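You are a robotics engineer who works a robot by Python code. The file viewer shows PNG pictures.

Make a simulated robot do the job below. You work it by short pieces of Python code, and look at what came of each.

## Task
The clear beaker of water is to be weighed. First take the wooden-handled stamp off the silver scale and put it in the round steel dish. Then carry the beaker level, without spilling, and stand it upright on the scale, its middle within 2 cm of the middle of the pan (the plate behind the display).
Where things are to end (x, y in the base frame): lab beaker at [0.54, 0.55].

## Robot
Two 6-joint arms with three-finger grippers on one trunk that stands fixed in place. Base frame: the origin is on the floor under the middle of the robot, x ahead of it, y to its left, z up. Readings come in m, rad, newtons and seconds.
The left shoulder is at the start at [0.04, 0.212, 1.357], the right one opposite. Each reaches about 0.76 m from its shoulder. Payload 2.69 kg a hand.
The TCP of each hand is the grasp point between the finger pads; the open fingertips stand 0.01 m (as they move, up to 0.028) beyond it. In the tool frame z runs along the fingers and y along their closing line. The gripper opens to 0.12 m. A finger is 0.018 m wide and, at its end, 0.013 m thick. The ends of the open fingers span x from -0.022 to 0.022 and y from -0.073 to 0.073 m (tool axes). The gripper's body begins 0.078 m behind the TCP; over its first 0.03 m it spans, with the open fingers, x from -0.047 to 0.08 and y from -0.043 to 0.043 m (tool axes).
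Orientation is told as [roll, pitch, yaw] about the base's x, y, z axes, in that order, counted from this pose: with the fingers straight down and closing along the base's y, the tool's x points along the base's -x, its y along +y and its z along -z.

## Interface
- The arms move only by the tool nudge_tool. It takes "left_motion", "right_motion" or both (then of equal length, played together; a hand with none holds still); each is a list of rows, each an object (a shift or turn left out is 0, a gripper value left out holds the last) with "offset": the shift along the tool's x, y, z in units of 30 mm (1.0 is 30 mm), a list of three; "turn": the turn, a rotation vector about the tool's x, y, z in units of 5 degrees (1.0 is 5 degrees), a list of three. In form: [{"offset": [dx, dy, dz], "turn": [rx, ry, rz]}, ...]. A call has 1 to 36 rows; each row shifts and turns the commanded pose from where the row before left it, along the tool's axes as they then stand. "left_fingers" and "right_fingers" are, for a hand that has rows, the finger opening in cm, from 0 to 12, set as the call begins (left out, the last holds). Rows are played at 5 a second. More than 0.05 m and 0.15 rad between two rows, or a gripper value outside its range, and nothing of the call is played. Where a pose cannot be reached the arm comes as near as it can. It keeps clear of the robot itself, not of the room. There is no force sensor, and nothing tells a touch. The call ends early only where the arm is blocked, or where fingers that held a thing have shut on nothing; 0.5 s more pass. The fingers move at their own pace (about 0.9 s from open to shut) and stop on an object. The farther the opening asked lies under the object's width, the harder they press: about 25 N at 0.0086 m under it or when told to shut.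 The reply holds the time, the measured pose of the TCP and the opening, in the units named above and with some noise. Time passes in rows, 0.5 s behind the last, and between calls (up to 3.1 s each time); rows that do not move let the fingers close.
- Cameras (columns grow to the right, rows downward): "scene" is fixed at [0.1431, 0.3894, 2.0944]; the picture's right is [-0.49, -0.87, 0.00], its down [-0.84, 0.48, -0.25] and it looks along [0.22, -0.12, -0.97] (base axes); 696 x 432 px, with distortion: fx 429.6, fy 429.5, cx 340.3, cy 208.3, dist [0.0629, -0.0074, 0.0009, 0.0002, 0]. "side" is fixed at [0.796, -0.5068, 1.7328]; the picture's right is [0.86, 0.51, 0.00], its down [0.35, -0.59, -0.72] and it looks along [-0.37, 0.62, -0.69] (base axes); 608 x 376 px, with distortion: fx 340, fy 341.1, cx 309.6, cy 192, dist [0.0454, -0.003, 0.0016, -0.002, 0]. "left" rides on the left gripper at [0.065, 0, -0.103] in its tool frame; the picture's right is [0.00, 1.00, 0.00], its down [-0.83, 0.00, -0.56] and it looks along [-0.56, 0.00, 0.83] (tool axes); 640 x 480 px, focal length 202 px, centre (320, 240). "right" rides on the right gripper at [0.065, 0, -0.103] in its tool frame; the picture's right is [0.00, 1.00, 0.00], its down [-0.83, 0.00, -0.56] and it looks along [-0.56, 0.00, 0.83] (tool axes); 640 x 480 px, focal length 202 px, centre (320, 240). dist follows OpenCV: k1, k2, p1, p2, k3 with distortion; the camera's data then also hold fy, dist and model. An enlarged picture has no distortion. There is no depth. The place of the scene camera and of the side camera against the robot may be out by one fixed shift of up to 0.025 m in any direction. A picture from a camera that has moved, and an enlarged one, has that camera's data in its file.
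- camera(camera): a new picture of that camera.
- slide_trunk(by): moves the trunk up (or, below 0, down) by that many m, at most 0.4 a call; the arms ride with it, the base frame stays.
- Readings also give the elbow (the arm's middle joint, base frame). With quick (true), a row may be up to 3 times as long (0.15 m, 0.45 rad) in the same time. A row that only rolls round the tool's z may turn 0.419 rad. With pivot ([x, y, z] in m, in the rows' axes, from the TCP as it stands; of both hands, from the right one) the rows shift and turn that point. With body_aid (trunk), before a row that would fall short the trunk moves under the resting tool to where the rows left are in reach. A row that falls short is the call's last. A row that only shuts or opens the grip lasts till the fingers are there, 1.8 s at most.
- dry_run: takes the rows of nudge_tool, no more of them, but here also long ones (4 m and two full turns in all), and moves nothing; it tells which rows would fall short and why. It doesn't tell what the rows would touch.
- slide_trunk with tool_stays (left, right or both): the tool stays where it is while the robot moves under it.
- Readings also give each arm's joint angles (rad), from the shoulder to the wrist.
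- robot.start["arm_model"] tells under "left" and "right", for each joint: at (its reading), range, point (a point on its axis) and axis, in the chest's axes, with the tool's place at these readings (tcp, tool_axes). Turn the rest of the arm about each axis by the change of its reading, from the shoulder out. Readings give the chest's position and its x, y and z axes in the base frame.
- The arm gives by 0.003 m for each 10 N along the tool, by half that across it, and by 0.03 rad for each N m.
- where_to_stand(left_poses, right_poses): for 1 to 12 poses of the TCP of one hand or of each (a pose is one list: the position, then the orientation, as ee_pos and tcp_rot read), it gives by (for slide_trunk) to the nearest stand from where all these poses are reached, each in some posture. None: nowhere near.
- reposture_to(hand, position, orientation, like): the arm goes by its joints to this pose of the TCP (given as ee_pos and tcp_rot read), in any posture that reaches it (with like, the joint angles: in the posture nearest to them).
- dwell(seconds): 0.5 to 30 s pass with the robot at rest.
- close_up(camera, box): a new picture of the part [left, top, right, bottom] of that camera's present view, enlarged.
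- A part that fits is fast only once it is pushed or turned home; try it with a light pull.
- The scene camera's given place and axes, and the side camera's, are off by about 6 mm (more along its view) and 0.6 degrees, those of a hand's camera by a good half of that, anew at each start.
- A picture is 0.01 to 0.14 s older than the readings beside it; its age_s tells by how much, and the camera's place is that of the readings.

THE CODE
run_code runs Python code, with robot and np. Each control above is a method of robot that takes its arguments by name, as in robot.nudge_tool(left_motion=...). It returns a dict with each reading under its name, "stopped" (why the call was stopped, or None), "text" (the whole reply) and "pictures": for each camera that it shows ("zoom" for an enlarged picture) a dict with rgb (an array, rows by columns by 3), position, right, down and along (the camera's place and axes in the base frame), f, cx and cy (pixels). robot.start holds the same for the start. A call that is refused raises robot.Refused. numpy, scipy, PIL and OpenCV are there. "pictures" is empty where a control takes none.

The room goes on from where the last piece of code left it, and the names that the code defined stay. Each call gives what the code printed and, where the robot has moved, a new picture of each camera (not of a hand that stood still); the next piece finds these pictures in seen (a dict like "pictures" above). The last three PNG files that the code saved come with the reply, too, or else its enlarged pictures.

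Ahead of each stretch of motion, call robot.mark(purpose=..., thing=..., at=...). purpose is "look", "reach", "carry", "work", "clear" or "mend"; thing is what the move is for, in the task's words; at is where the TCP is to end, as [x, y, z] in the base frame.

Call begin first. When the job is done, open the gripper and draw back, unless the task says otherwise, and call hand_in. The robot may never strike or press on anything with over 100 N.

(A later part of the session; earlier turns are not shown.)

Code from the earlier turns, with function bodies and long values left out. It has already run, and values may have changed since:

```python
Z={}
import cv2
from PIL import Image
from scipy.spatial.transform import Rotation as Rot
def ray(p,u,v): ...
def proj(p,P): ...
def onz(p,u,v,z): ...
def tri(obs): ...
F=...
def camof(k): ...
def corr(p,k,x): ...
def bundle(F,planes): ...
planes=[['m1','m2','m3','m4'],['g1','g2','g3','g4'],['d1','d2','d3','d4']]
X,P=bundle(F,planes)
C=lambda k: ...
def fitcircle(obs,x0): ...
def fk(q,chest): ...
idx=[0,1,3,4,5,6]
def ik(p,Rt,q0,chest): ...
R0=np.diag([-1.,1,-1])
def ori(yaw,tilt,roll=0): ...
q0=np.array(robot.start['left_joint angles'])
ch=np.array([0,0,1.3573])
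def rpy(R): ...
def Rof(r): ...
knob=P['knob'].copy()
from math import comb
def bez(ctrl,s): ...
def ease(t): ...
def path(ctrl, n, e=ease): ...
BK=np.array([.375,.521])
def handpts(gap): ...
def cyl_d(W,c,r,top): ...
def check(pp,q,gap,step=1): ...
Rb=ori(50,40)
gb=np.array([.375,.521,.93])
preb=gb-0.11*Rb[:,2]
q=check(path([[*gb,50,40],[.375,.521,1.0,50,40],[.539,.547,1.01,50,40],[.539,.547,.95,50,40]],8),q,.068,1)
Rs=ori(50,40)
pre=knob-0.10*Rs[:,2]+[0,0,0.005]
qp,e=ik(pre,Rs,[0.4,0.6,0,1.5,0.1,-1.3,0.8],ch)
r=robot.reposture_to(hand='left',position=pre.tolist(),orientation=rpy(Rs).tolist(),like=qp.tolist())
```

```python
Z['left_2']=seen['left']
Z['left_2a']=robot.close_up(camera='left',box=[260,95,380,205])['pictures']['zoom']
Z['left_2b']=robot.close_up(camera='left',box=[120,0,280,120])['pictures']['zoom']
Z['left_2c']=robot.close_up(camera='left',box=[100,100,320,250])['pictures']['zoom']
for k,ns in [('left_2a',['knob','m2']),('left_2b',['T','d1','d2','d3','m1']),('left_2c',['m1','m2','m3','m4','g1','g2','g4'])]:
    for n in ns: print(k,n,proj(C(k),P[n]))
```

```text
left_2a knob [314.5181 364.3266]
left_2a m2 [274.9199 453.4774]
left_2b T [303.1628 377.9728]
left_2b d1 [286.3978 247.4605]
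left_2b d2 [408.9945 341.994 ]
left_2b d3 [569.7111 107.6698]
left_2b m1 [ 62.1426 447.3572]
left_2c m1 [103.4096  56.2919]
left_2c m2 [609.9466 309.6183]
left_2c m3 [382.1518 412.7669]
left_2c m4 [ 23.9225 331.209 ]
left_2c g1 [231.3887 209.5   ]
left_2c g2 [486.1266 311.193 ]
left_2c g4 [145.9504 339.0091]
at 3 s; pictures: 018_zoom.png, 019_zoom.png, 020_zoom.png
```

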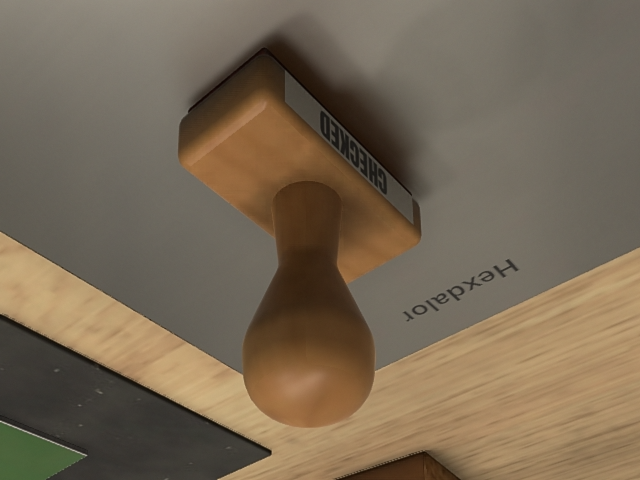

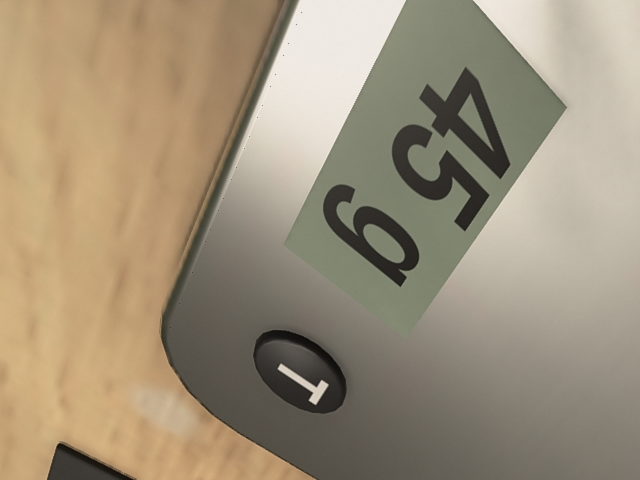

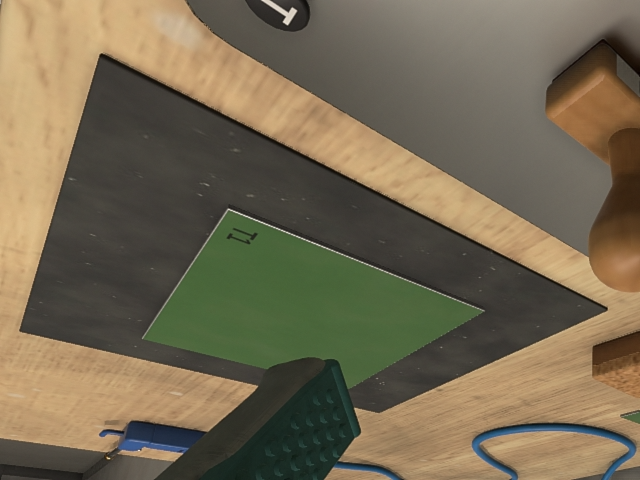

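```python
for n,o in {'knob':('left_2a',309,362),'T':('left_2b',301,375),'d1':('left_2b',284,243),'d2':('left_2b',408,338),'d3':('left_2b',567,107),'m1':('left_2c',100,55),'m2':('left_2c',608,309),'m3':('left_2c',380,412),'m4':('left_2c',20,331),'g1':('left_2c',229,209),'g2':('left_2c',484,310),'g4':('left_2c',143,338)}.items(): F[n].append(o)
X,P=bundle(F,planes)
knob=P['knob'].copy()
cur=[pre.copy(),Rs.copy()]
def rows_for(pp,start):
    p,R=start;rows=[]
    for p2,R2 in pp:
        rows.append({'offset':(R.T@(p2-p)/0.03).tolist(),'turn':(np.degrees(Rot.from_matrix(R.T@R2).as_rotvec())/5).tolist()})
        p,R=p2,R2
    return rows
def go(pp,fingers=None):
    global cur,last
    kw={} if fingers is None else {'left_fingers':fingers}
    r=robot.nudge_tool(left_motion=rows_for(pp,cur),**kw)
    cur=[pp[-1][0].copy(),pp[-1][1].copy()];last=r
    print('t',r['time'],'stopped',r['stopped'],'pos',r['left_ee_pos'],'aim',cur[0],'rot',r['left_tcp_rot'],'aim',rpy(cur[1]),'gap',r['left_finger_gap'],'q',r['left_joint angles'],'chest',r['chest position'])
    return r
gs=knob+[0,0,-0.001]
pp=path([[*pre,50,40],[*gs,50,40]],7)
print(robot.dry_run(left_motion=rows_for(pp,cur))['text'])
```

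```text
cost 9.644258000129978 
cam [[ 0.006  -0.0112 -0.0031]
 [ 0.0022  0.0005 -0.0015]
 [-0.0051  0.0044 -0.0001]
 [ 0.0021  0.0005  0.0004]
 [-0.0019 -0.0006  0.0015]
 [-0.0001  0.0001  0.001 ]
 [ 0.0011  0.0043  0.0078]]
knob [0.539  0.5452 0.9601] [0.0012 0.0017 0.0022]
T [0.5937 0.4413 0.9009] [0.0016 0.0018 0.0025]
d1 [0.5687 0.4294 0.8996] [0.0015 0.0018 0.0025]
d2 [0.5687 0.4535 0.8997] [0.0015 0.0018 0.0025]
d3 [0.5091 0.4532 0.8997] [0.0012 0.0017 0.0025]
d4 [0.5089 0.4292 0.8997] [0.0013 0.0018 0.0025]
dish [0.2788 0.7148 0.8944] [0.0009 0.0025 0.0034]
m1 [0.6819 0.4097 0.8824] [0.0019 0.002  0.0025]
m2 [0.6769 0.6788 0.8824] [0.0021 0.0022 0.0026]
m3 [1.0161 0.6859 0.8824] [0.0041 0.0027 0.0026]
m4 [1.0212 0.4162 0.8825] [0.0038 0.0026 0.0026]
g1 [0.7417 0.4688 0.8862] [0.0023 0.002  0.0025]
g2 [0.7369 0.6186 0.8861] [0.0024 0.0021 0.0025]
g3 [0.9561 0.6272 0.8861] [0.0036 0.0025 0.0026]
g4 [0.9619 0.4767 0.8861] [0.0035 0.0024 0.0025]
every row is in reach
at 3 s; pictures: scene, side
```

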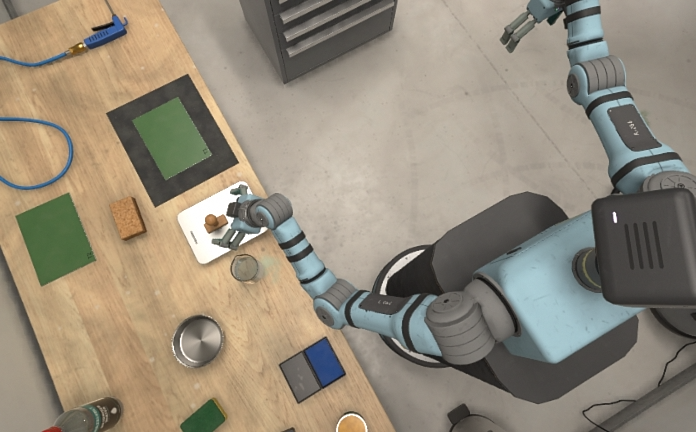

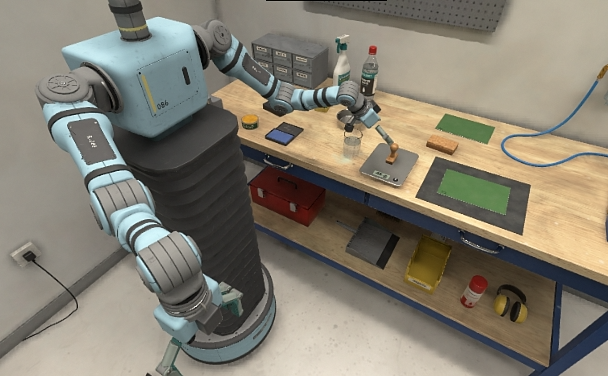

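```python
gs=knob.copy()
robot.mark(purpose='reach',thing='wooden-handled stamp',at=gs.tolist())
r=go(path([[*pre,50,40],[*gs,50,40]],7),6.5)
robot.close_up(camera='side',box=[335,115,425,190]);robot.close_up(camera='scene',box=[175,185,285,290])
```

```text
t 4.6 stopped None pos [0.5386, 0.545, 0.9593] aim [0.539  0.5452 0.9601] rot [-0.002, -0.701, 0.872] aim [-0.     -0.6981  0.8727] gap 0.0653 q [0.7, 0.476, 0.0, 0.719, -0.059, -0.897, 0.682] chest [0.0005, 0.0002, 1.3571]
at 5 s; pictures: scene, left, side, 024_zoom.png, 025_zoom.png
```

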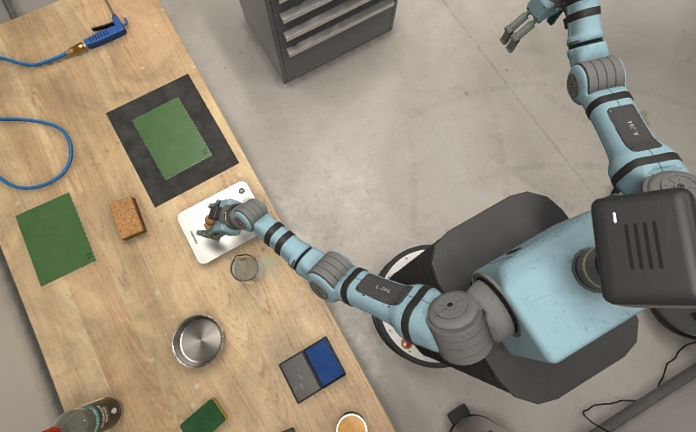

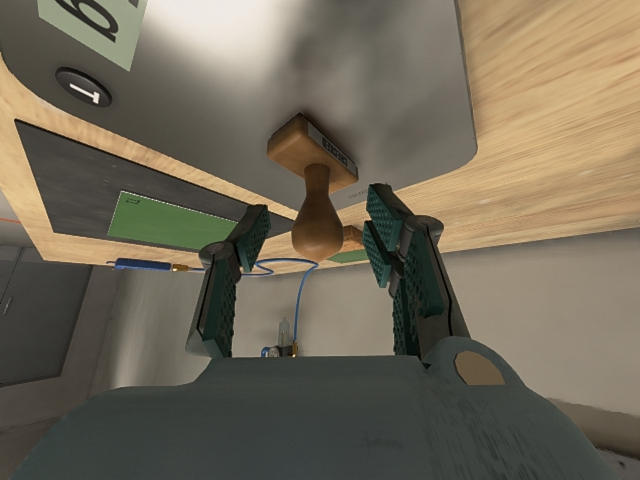

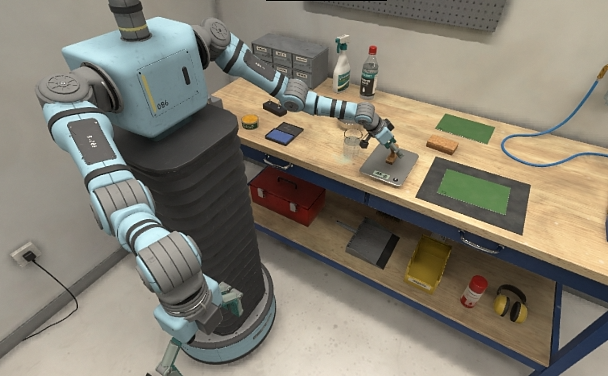

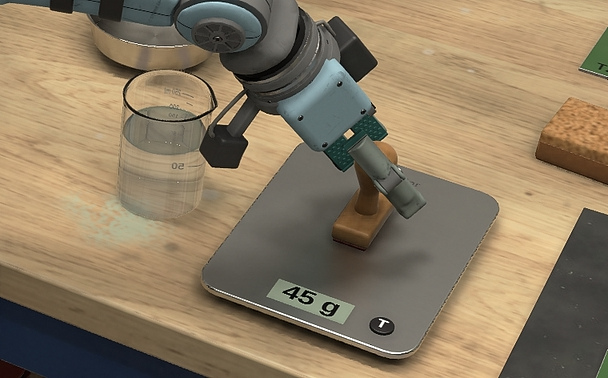

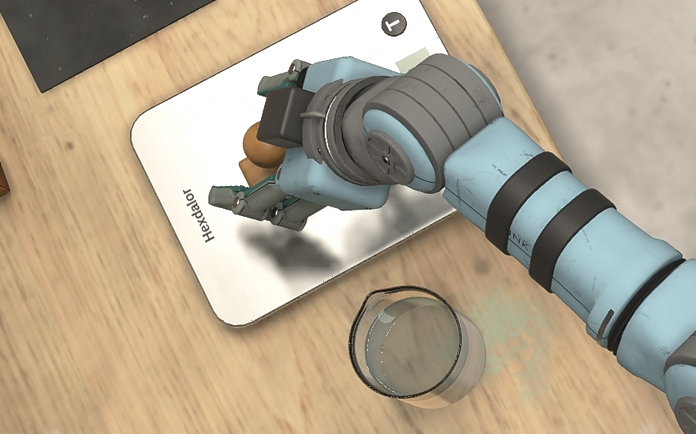

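```python
Z['left_3']=seen['left']
r=go([(cur[0],cur[1])],2.0)
robot.close_up(camera='left',box=[220,100,420,300]);robot.close_up(camera='side',box=[360,125,425,185])
```

```text
t 5.5 stopped None pos [0.5392, 0.5446, 0.9611] aim [0.539  0.5452 0.9601] rot [-0.004, -0.701, 0.872] aim [-0.     -0.6981  0.8727] gap 0.0289 q [0.698, 0.475, 0.0, 0.723, -0.059, -0.897, 0.684] chest [0.0004, 0.0002, 1.3571]
at 6 s; pictures: scene, left, side, 028_zoom.png, 029_zoom.png
```

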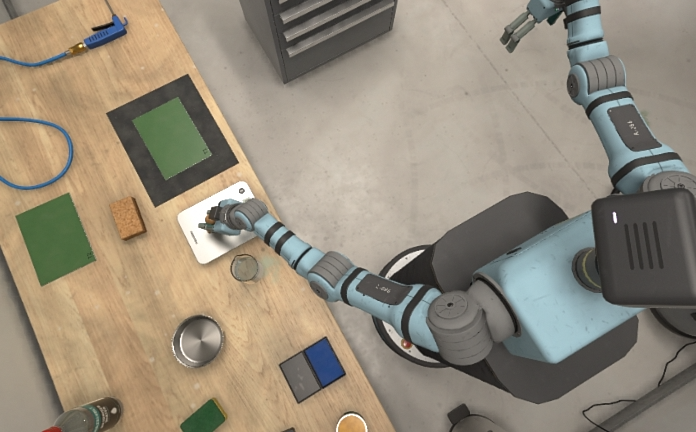

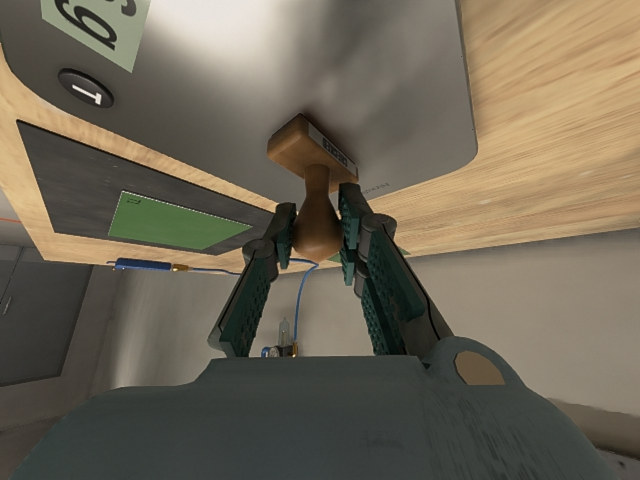

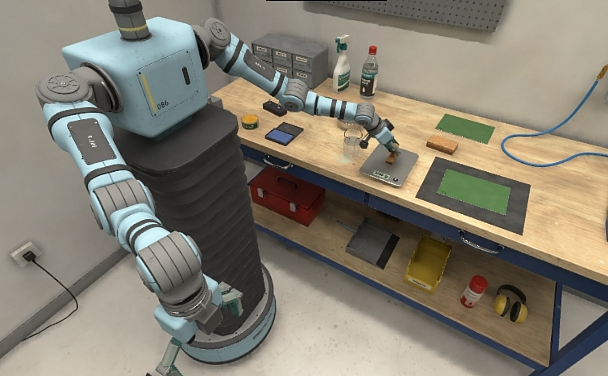

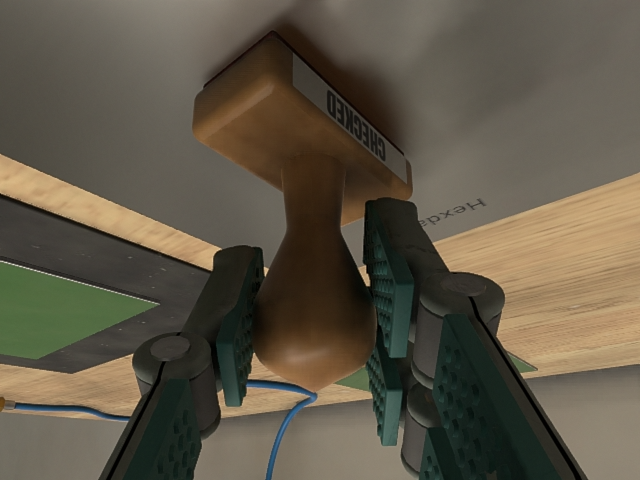

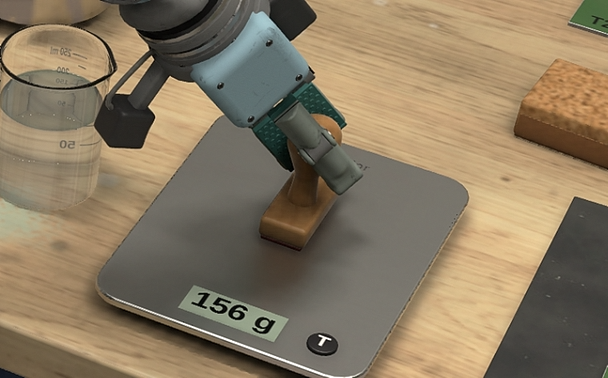

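```python
D=P['dish'].copy()
pp=path([[*gs,50,40],[gs[0],gs[1],1.06,50,40],[.48,.61,1.06,58,40],[.33,.705,1.06,88,40],[D[0],D[1],1.06,88,40],[D[0],D[1],.968,88,40]],20)
q=check(pp,np.array(last['left_joint angles']),.03,4)
t=robot.dry_run(left_motion=rows_for(pp,cur))['text'];print(t)
if 'every row is in reach' in t:
    robot.mark(purpose='carry',thing='wooden-handled stamp',at=[float(D[0]),float(D[1]),0.955])
    r=go(pp)
    robot.close_up(camera='left',box=[180,50,460,290]);robot.close_up(camera='side',box=[315,85,385,150]);robot.close_up(camera='scene',box=[160,305,250,375])
```

```text
0 [0.5389 0.5453 0.9627] [ 0.7   0.48  0.72 -0.06 -0.9   0.68] err 0.0 beaker 0.032 low 0.928
4 [0.5247 0.5589 1.0163] [ 0.64  0.56  1.01  0.02 -1.15  0.68] err 0.0 beaker 0.046 low 0.982
8 [0.4425 0.6229 1.0519] [ 0.47  0.79  1.25  0.17 -1.36  0.9 ] err 0.0 beaker 0.079 low 1.017
12 [0.3378 0.6882 1.0468] [ 0.17  1.07  1.3   0.39 -1.35  1.25] err 0.0 beaker 0.075 low 1.012
16 [0.2805 0.7144 0.9908] [-0.01  1.07  1.18  0.41 -1.18  1.4 ] err 0.0 beaker 0.059 low 0.956
19 [0.2788 0.7148 0.968 ] [ 0.03  1.01  1.1   0.35 -1.12  1.37] err 0.0 beaker 0.051 low 0.933
every row is in reach
t 9.9 stopped None pos [0.2791, 0.7149, 0.967] aim [0.2788 0.7148 0.968 ] rot [-0.001, -0.699, 1.537] aim [ 0.     -0.6981  1.5359] gap 0.0289 q [0.023, 1.012, 0.0, 1.101, 0.351, -1.117, 1.372] chest [0.0006, 0.0005, 1.3571]
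at 10 s; pictures: scene, left, side, 033_zoom.png, 034_zoom.png, 035_zoom.png
```

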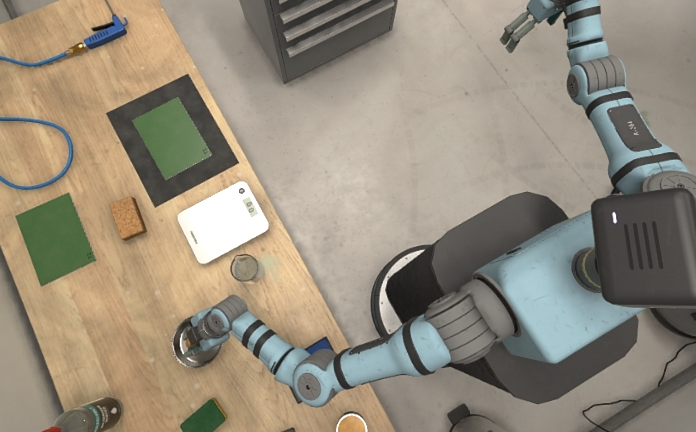

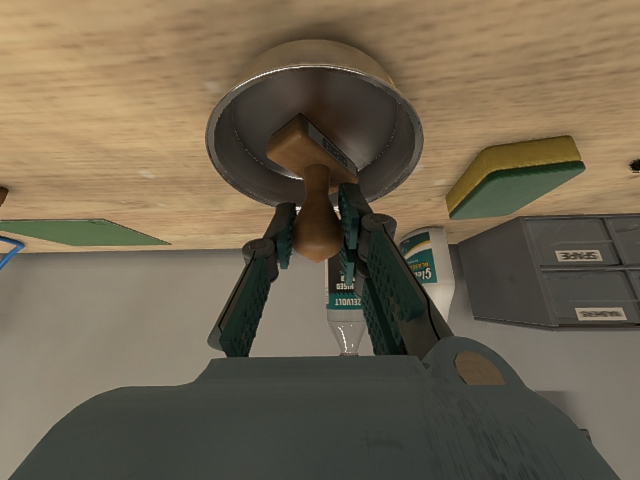

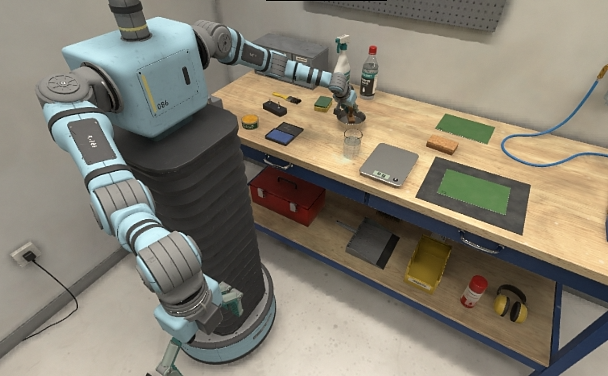

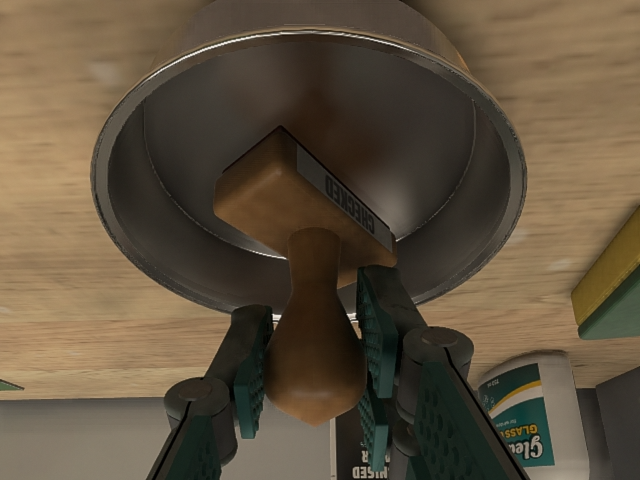

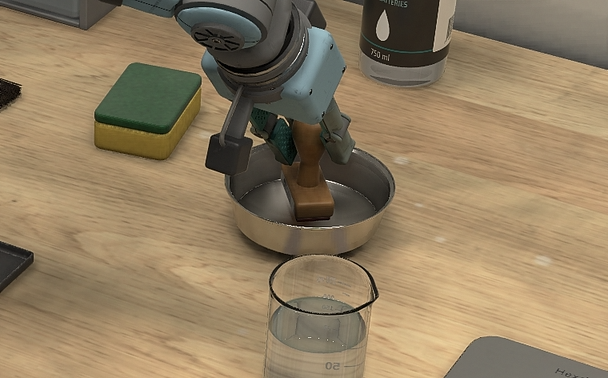

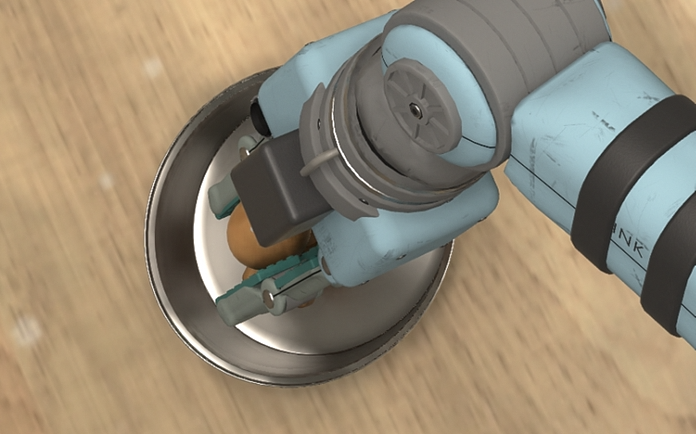

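```python
Z['left_4']=robot.close_up(camera='left',box=[180,50,460,290])['pictures']['zoom']
fl=fitcircle({'scene_d':[(224,230),(335,354),(365,86),(478,210)],'side_b':[(290,83),(230,103)],'left_d':[(408,170),(330,88),(200,388),(320,333)],'left_4':[(144,120),(150,160),(185,212),(240,248),(475,130),(465,172),(430,220)]},[.28,.71,.89,.06]);print(fl)
print(fitcircle({'scene_d':[(345,63),(488,205),(310,387),(175,245)],'side_b':[(214,88),(373,92),(294,47)],'left_d':[(420,44),(516,140),(230,429),(131,335),(400,353)],'left_4':[(90,175),(527,180),(310,26)]},[.28,.71,.92,.07]))
im=Z['left_4']['rgb'].copy();a=np.linspace(0,2*np.pi,60)
f_=fl[0]
for u,v in proj(C('left_4'),np.c_[f_[0]+f_[3]*np.cos(a),f_[1]+f_[3]*np.sin(a),0*a+f_[2]]): cv2.circle(im,(int(u),int(v)),1,(255,0,0),-1)
Image.fromarray(im).save('ov.png')
```

```text
(array([0.2803, 0.7156, 0.8946, 0.0543]), np.float64(0.0019323092277893986))
(array([0.2793, 0.7156, 0.9229, 0.0646]), np.float64(0.0030973110638198853))
at 10 s; pictures: ov.png
```

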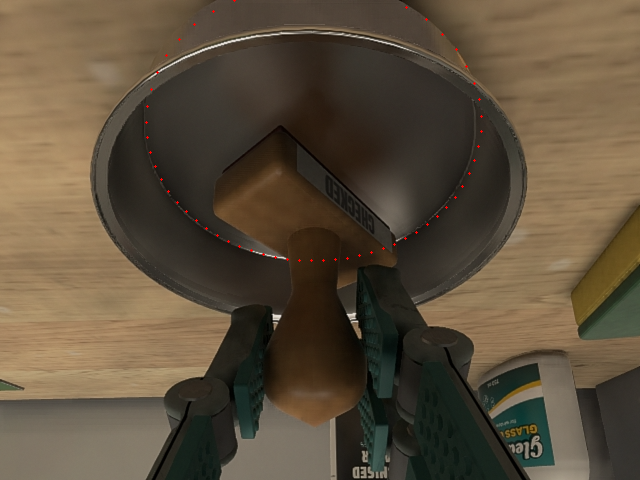

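```python
ps=np.array([0.280,0.7152,0.9545])
r=go(path([[*cur[0],88,40],[*ps,88,40]],3))
robot.close_up(camera='left',box=[180,50,460,290]);robot.close_up(camera='side',box=[315,85,385,150])
```

```text
t 10.8 stopped None pos [0.2799, 0.7164, 0.9564] aim [0.28   0.7152 0.9545] rot [-0.006, -0.702, 1.535] aim [ 0.     -0.6981  1.5359] gap 0.0289 q [0.058, 0.974, 0.0, 1.042, 0.312, -1.08, 1.351] chest [0.0003, -0.0017, 1.3571]
at 11 s; pictures: scene, left, side, 039_zoom.png, 040_zoom.png
```

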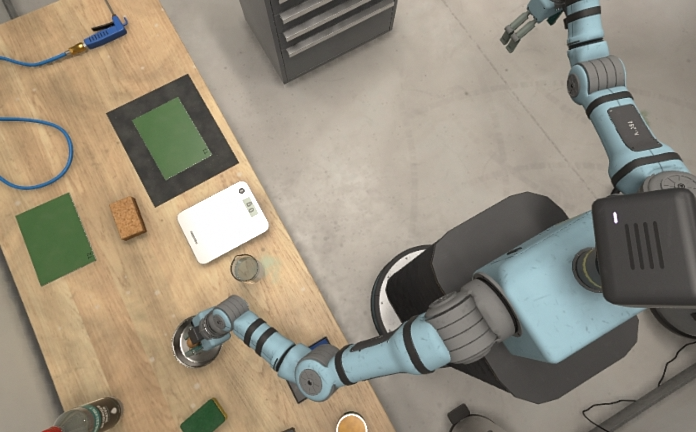

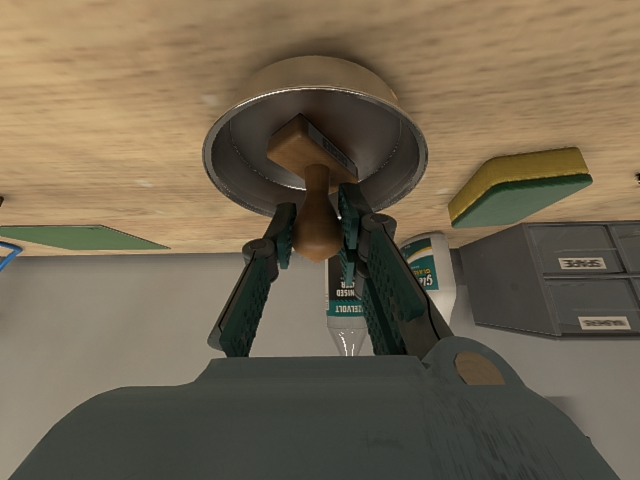

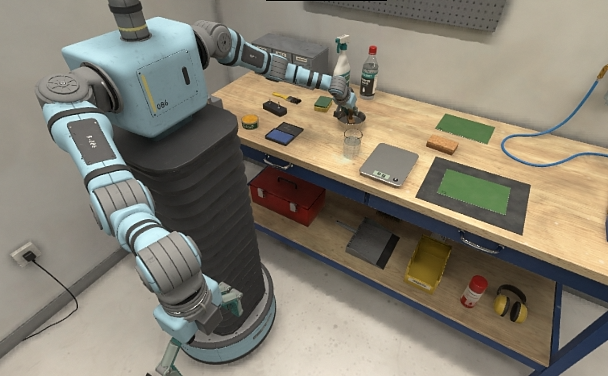

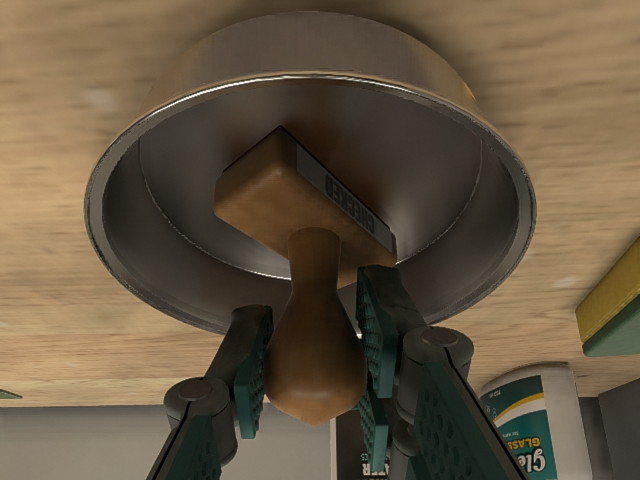

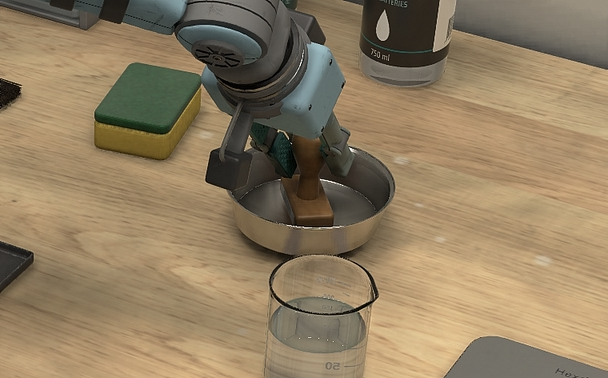

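```python
robot.mark(purpose='clear',thing='wooden-handled stamp',at=ps.tolist())
r=go([(cur[0],cur[1])],6.0)
rimobs={'scene':[(380,320),(420,361),(392,348)],'side_b':[(256,180),(303,210),(303,156)],'left':[(303,185),(395,94),(455,145),(340,110),(325,222)],'left_2':[(492,38),(476,65),(520,111),(580,88),(620,66)]}
rim=fitcircle(rimobs,[.375,.52,.976,.035]);print(rim)
BK=rim[0][:2]
Rb=ori(50,50);gb=np.array([*BK,.931]);preb=gb-0.10*Rb[:,2];print(preb)
pp=path([[*ps,88,40],[.279,.665,1.03,88,40],[.275,.57,1.04,82,42],[.275,.47,1.04,60,48],[*(preb-0.04*Rb[:,2]),50,50],[*preb,50,50]],18)
q=check(pp,np.array(last['left_joint angles']),.11,1)
pp2=path([[*preb,50,50],[*gb,50,50]],7)
q=check(pp2,q,.11,3)
pp3=path([[*gb,50,50],[*BK,1.0,50,50],[.54,.548,1.01,50,50],[.54,.548,.95,50,50]],8)
q=check(pp3,q,.068,3)
print(robot.dry_run(left_motion=rows_for(pp+pp2+pp3,cur))['text'])
```

```text
t 11.5 stopped None pos [0.2811, 0.7155, 0.9553] aim [0.28   0.7152 0.9545] rot [0.001, -0.693, 1.532] aim [ 0.     -0.6981  1.5359] gap 0.0602 q [0.063, 0.974, 0.0, 1.037, 0.318, -1.084, 1.34] chest [-0.0001, 0.0004, 1.3571]
(array([0.3765, 0.522 , 0.9764, 0.0347]), np.float64(0.0011471768255545342))
[0.3272 0.4633 0.9953]
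0 [0.28   0.7138 0.9566] [ 0.06  0.97  1.05  0.31 -1.09  1.35] err 0.0 beaker 0.043 low 0.933
1 [0.2799 0.7094 0.9626] [ 0.03  0.99  1.11  0.33 -1.13  1.38] err 0.0 beaker 0.045 low 0.939
2 [0.2797 0.7015 0.9718] [-0.02  1.02  1.19  0.35 -1.17  1.43] err 0.0 beaker 0.043 low 0.948
3 [0.2794 0.6897 0.9832] [-0.09  1.07  1.3   0.39 -1.23  1.49] err 0.0 beaker 0.043 low 0.959
4 [0.279  0.6734 0.9953] [-0.17  1.12  1.43  0.42 -1.28  1.58] err 0.0 beaker 0.04 low 0.971
5 [0.2785 0.653  1.0066] [-0.26  1.19  1.57  0.45 -1.32  1.68] err 0.0 beaker 0.044 low 0.982
6 [0.2783 0.6292 1.0161] [-0.35  1.25  1.71  0.46 -1.36  1.79] err 0.0 beaker 0.053 low 0.992
7 [0.2784 0.603  1.0234] [-0.42  1.3   1.85  0.45 -1.4   1.88] err 0.0 beaker 0.039 low 0.999
8 [0.2793 0.5758 1.0283] [-0.46  1.3   1.97  0.4  -1.46  1.92] err 0.0 beaker 0.027 low 1.004
9 [0.281  0.5487 1.0309] [-0.46  1.24  2.08  0.31 -1.53  1.88] err 0.0 beaker 0.028 low 1.006
10 [0.2841 0.5227 1.0313] [-0.44  1.13  2.17  0.19 -1.59  1.78] err 0.0 beaker 0.029 low 1.007
11 [0.2886 0.499  1.0296] [-0.42  1.01  2.23  0.07 -1.61  1.65] err 0.0 beaker 0.04 low 1.005
12 [0.295  0.4789 1.0256] [-0.41  0.9   2.26 -0.04 -1.59  1.51] err 0.0 beaker 0.052 low 1.001
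13 [0.3035 0.464  1.0191] [-0.4   0.8   2.26 -0.12 -1.54  1.4 ] err 0.0 beaker 0.059 low 0.994
14 [0.3135 0.4572 1.0103] [-0.39  0.73  2.23 -0.16 -1.46  1.32] err 0.0 beaker 0.06 low 0.985
15 [0.3217 0.4585 1.0019] [-0.37  0.71  2.18 -0.17 -1.41  1.29] err 0.0 beaker 0.055 low 0.977
16 [0.3259 0.4619 0.9969] [-0.36  0.7   2.15 -0.18 -1.38  1.28] err 0.0 beaker 0.05 low 0.972
17 [0.3272 0.4633 0.9953] [-0.36  0.7   2.13 -0.17 -1.37  1.28] err 0.0 beaker 0.048 low 0.97
0 [0.3297 0.4662 0.9921] [-0.35  0.7   2.11 -0.17 -1.35  1.27] err 0.0 beaker 0.044 low 0.967
3 [0.3573 0.4991 0.956 ] [-0.24  0.66  1.84 -0.17 -1.15  1.23] err 0.0 beaker 0.019 low 0.931
6 [0.3765 0.522  0.931 ] [-0.15  0.63  1.63 -0.17 -1.01  1.19] err 0.0 beaker 0.019 low 0.906
0 [0.3772 0.5221 0.939 ] [-0.15  0.65  1.66 -0.15 -1.03  1.19] err 0.0 beaker -0.002 low 0.908
3 [0.454  0.5343 0.9884] [ 0.16  0.61  1.51 -0.08 -1.12  0.96] err 0.0 beaker 0.003 low 0.957
6 [0.539  0.5478 0.958 ] [ 0.59  0.45  0.81 -0.26 -0.77  0.87] err 0.0 beaker 0.029 low 0.927
7 [0.54  0.548 0.95 ] [ 0.61  0.44  0.74 -0.29 -0.73  0.89] err 0.0 beaker 0.03 low 0.919
every row is in reach
at 12 s; pictures: scene, left, side
```

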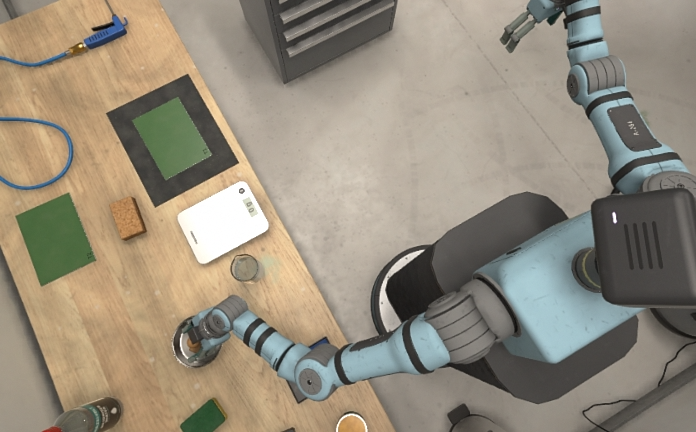

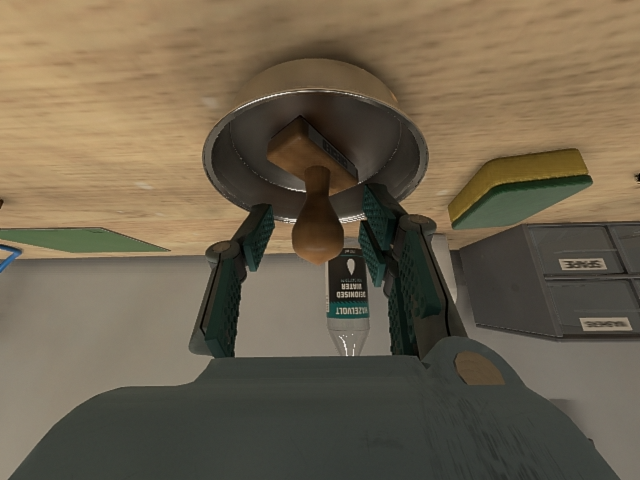

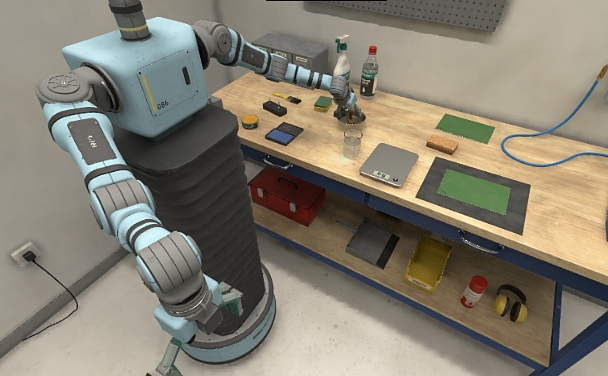

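```python
pc=np.array([.279,.672,1.002])
robot.mark(purpose='clear',thing='wooden-handled stamp',at=pc.tolist())
r=go(path([[*ps,88,40],[*pc,88,40]],4))
if r['stopped'] is None:
    pp=path([[*pc,88,40],[.278,.64,1.035,88,40],[.275,.56,1.035,80,43],[.275,.47,1.035,60,48],[*(preb-0.035*Rb[:,2]),50,50],[*preb,50,50]],14)
    check(pp,np.array(last['left_joint angles']),.11,2)
    robot.mark(purpose='reach',thing='clear beaker of water',at=gb.tolist())
    r=go(pp,11.0)
    Z['left_5']=robot.close_up(camera='left',box=[220,90,420,270])['pictures']['zoom']
    def overlay(p,circles,name):
        im=p['rgb'].copy();a=np.linspace(0,2*np.pi,48)
        for x,y,z,rr in circles:
            for u,v in proj(p,np.c_[x+rr*np.cos(a),y+rr*np.sin(a),0*a+z]): cv2.circle(im,(int(round(u)),int(round(v))),1,(255,0,0),-1)
        Image.fromarray(im).save(name)
    overlay(C('left_5'),[(*BK,.9764,.0347),(*BK,.88,.0335)],'ov.png')
```

```text
t 12.8 stopped None pos [0.2786, 0.6722, 1.0033] aim [0.279 0.672 1.002] rot [-0.002, -0.695, 1.534] aim [ 0.     -0.6981  1.5359] gap 0.0602 q [-0.178, 1.157, 0.0, 1.454, 0.463, -1.304, 1.606] chest [0.0001, 0.0007, 1.3571]
0 [0.2789 0.6696 1.0043] [-0.17  1.15  1.46  0.45 -1.32  1.61] err 0.0 beaker 0.044 low 0.98
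2 [0.2782 0.6475 1.0172] [-0.26  1.22  1.61  0.49 -1.37  1.72] err 0.0 beaker 0.051 low 0.993
4 [0.2777 0.6032 1.0276] [-0.4   1.3   1.85  0.47 -1.43  1.88] err 0.0 beaker 0.043 low 1.003
6 [0.2802 0.548  1.0307] [-0.44  1.21  2.08  0.3  -1.55  1.86] err 0.0 beaker 0.028 low 1.006
8 [0.2892 0.4953 1.0266] [-0.41  0.97  2.23  0.04 -1.61  1.61] err 0.0 beaker 0.041 low 1.002
10 [0.3082 0.461  1.0136] [-0.39  0.76  2.24 -0.14 -1.5   1.36] err 0.0 beaker 0.059 low 0.989
12 [0.3255 0.4614 0.9975] [-0.36  0.7   2.15 -0.18 -1.38  1.28] err 0.0 beaker 0.05 low 0.972
13 [0.3272 0.4633 0.9953] [-0.36  0.7   2.13 -0.17 -1.37  1.28] err 0.0 beaker 0.048 low 0.97
t 16.0 stopped None pos [0.3265, 0.4637, 0.9956] aim [0.3272 0.4633 0.9953] rot [-0.003, -0.871, 0.876] aim [ 0.     -0.8727  0.8727] gap 0.11 q [-0.36, 0.712, 0.0, 2.14, -0.166, -1.368, 1.285] chest [-0.0001, 0.0005, 1.3571]
at 16 s; pictures: scene, left, side, ov.png
```

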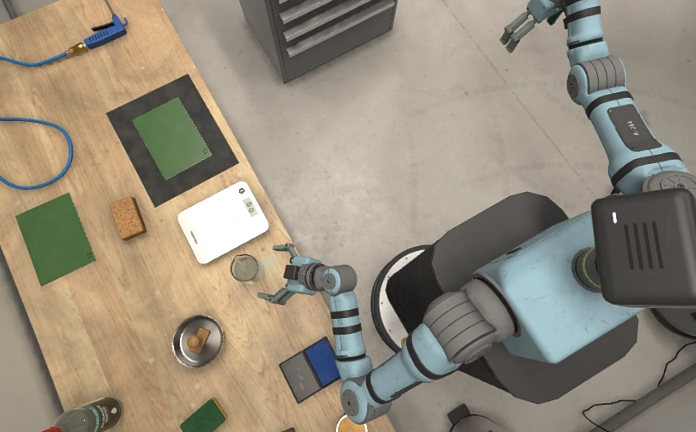

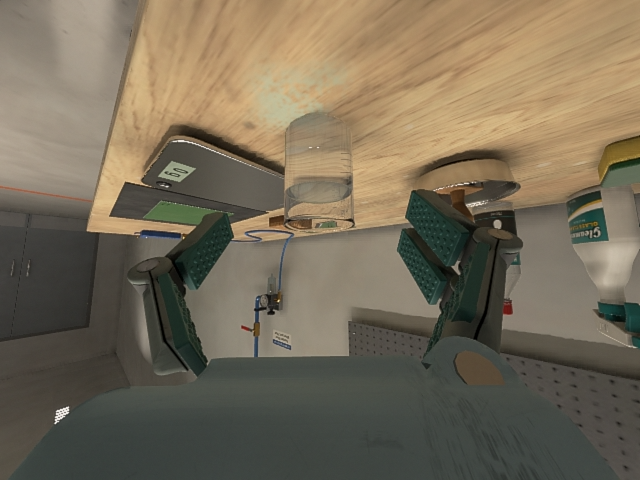

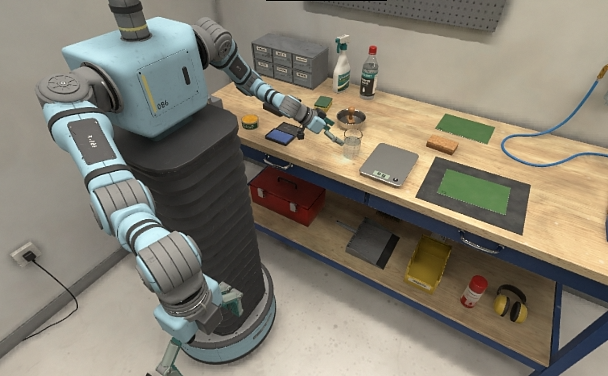

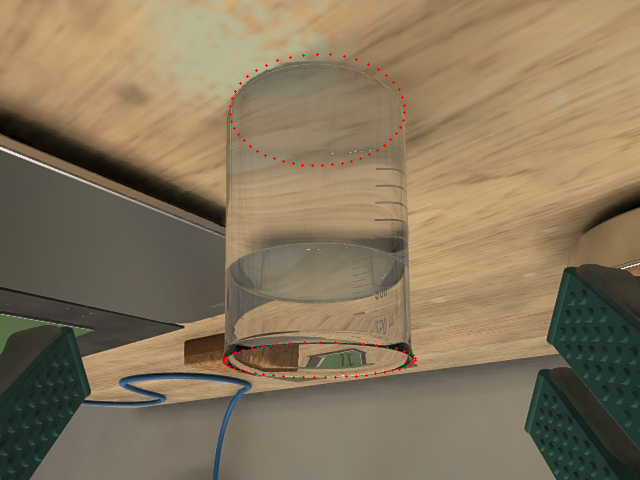

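```python
Z['scene_e']=robot.close_up(camera='scene',box=[170,175,275,270])['pictures']['zoom']
robot.mark(purpose='reach',thing='clear beaker of water',at=gb.tolist())
r=go(path([[*preb,50,50],[*gb,50,50]],7))
robot.close_up(camera='side',box=[305,105,395,180]);robot.close_up(camera='scene',box=[210,235,310,305])
```

```text
t 17.9 stopped None pos [0.376, 0.5226, 0.9304] aim [0.3765 0.522  0.931 ] rot [-0.003, -0.871, 0.876] aim [ 0.     -0.8727  0.8727] gap 0.11 q [-0.15, 0.635, 0.0, 1.634, -0.162, -1.009, 1.187] chest [0.0, 0.0004, 1.3571]
at 18 s; pictures: scene, left, side, 049_zoom.png, 051_zoom.png, 052_zoom.png
```

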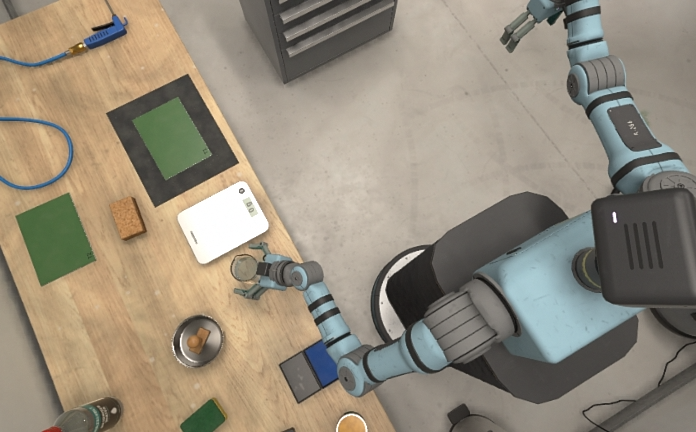

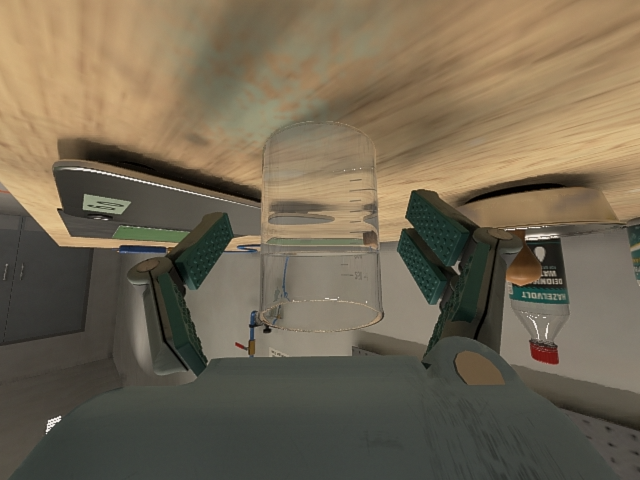

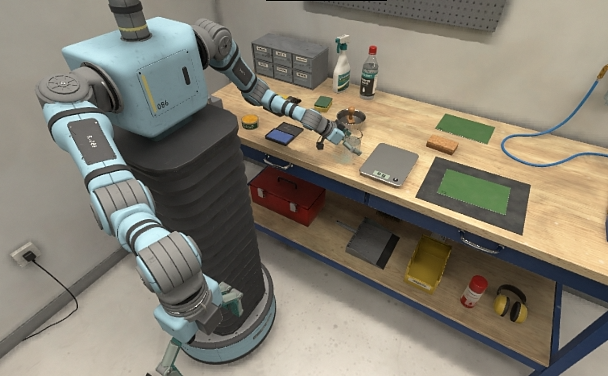

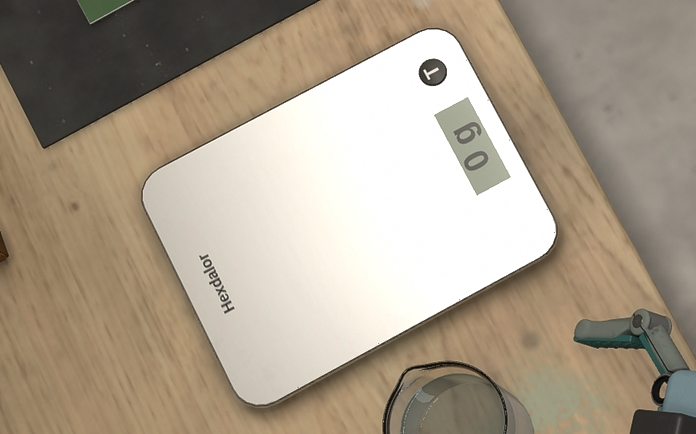

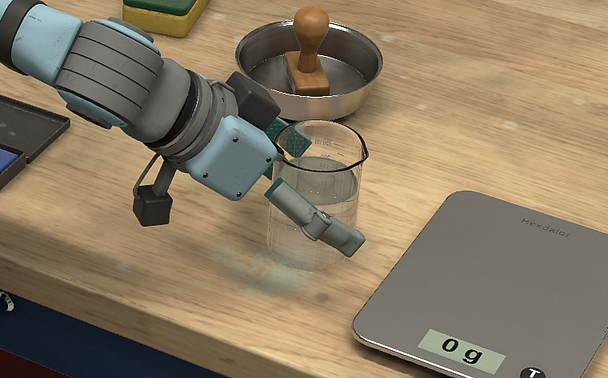

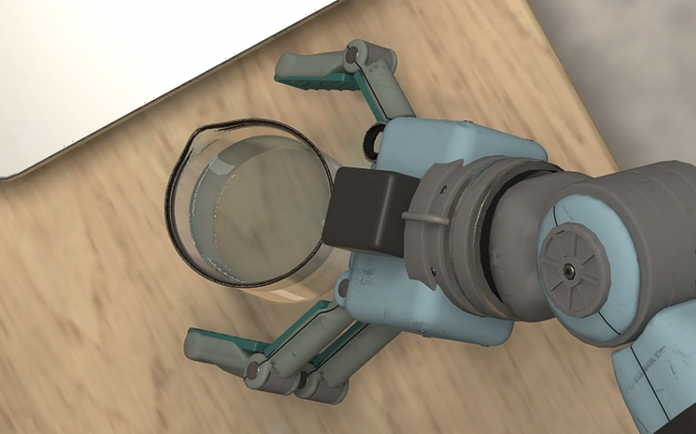

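```python
Z['left_6']=seen['left']
r=go([(cur[0],cur[1])],5.8)
for u,v in [(200,139),(380,48),(160,239),(220,365),(330,371),(450,306),(520,268),(480,78),(530,173)]:
    print(onz(C('scene_e'),u,v,0.8997))
robot.close_up(camera='left',box=[180,100,460,350]);robot.close_up(camera='side',box=[315,110,385,175])
```

```text
t 18.6 stopped None pos [0.3764, 0.5227, 0.9301] aim [0.3765 0.522  0.931 ] rot [-0.002, -0.872, 0.872] aim [ 0.     -0.8727  0.8727] gap 0.0671 q [-0.148, 0.634, 0.0, 1.63, -0.162, -1.007, 1.185] chest [-0.0001, 0.0003, 1.3571]
[0.6261 0.5871 0.8997]
[0.6246 0.4632 0.8997]
[0.58   0.6353 0.8997]
[0.4907 0.636  0.8997]
[0.4546 0.5795 0.8997]
[0.4546 0.4984 0.8997]
[0.4546 0.4504 0.8997]
[0.5758 0.4171 0.8997]
[0.5053 0.4177 0.8997]
at 19 s; pictures: scene, left, side, 055_zoom.png, 056_zoom.png
```

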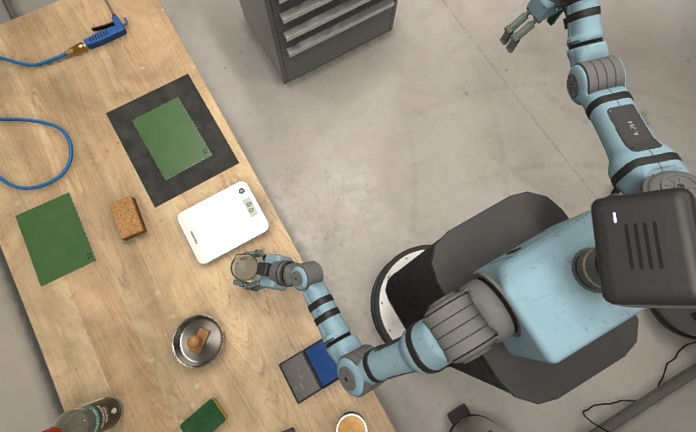

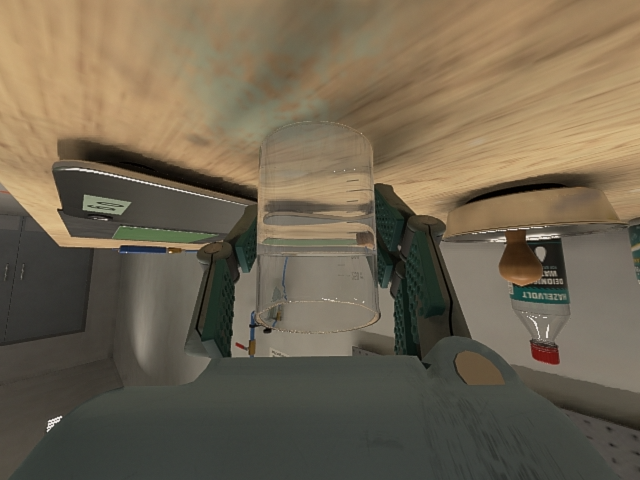

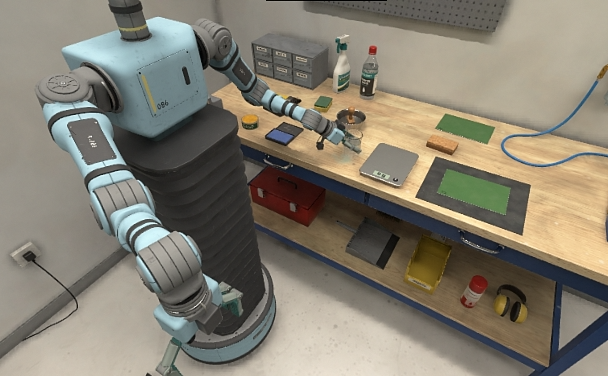

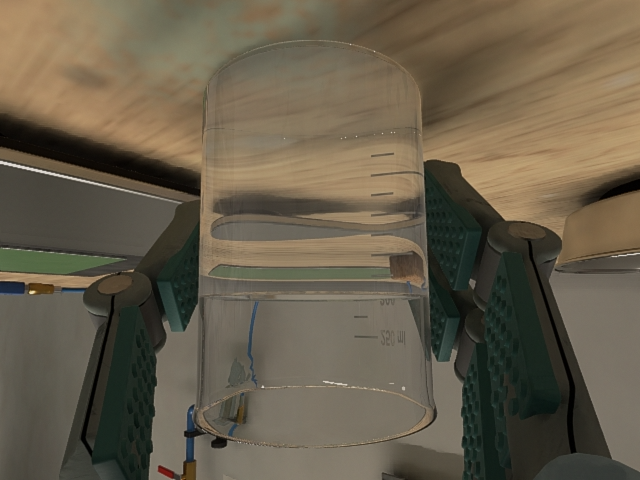

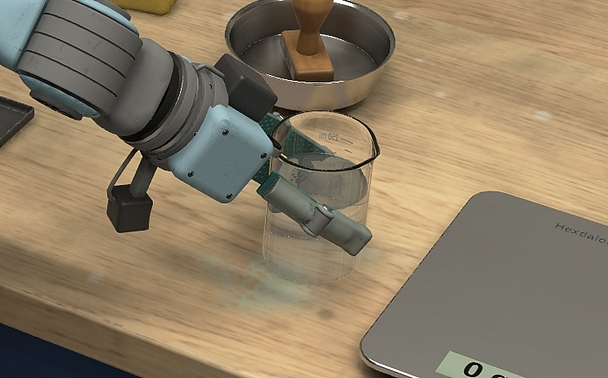

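```python
T=np.array([0.540,0.547])
pp=path([[*gb,50,50],[*BK,1.01,50,50],[*T,1.015,50,50],[*T,.959,50,50]],22)
t=robot.dry_run(left_motion=rows_for(pp,cur))['text'];print(t)
if 'every row is in reach' in t:
    robot.mark(purpose='carry',thing='clear beaker of water',at=[0.540,0.547,0.951])
    r=go(pp)
    robot.close_up(camera='left',box=[180,100,460,350]);robot.close_up(camera='side',box=[350,115,425,190]);Z['scene_f']=robot.close_up(camera='scene',box=[170,175,275,270])['pictures']['zoom']
```

```text
every row is in reach
t 23.8 stopped None pos [0.5398, 0.5472, 0.9586] aim [0.54  0.547 0.959] rot [0.003, -0.874, 0.87] aim [ 0.     -0.8727  0.8727] gap 0.0671 q [0.585, 0.447, 0.0, 0.826, -0.262, -0.784, 0.871] chest [0.0004, 0.0001, 1.3569]
at 24 s; pictures: scene, left, side, 060_zoom.png, 061_zoom.png, 062_zoom.png
```

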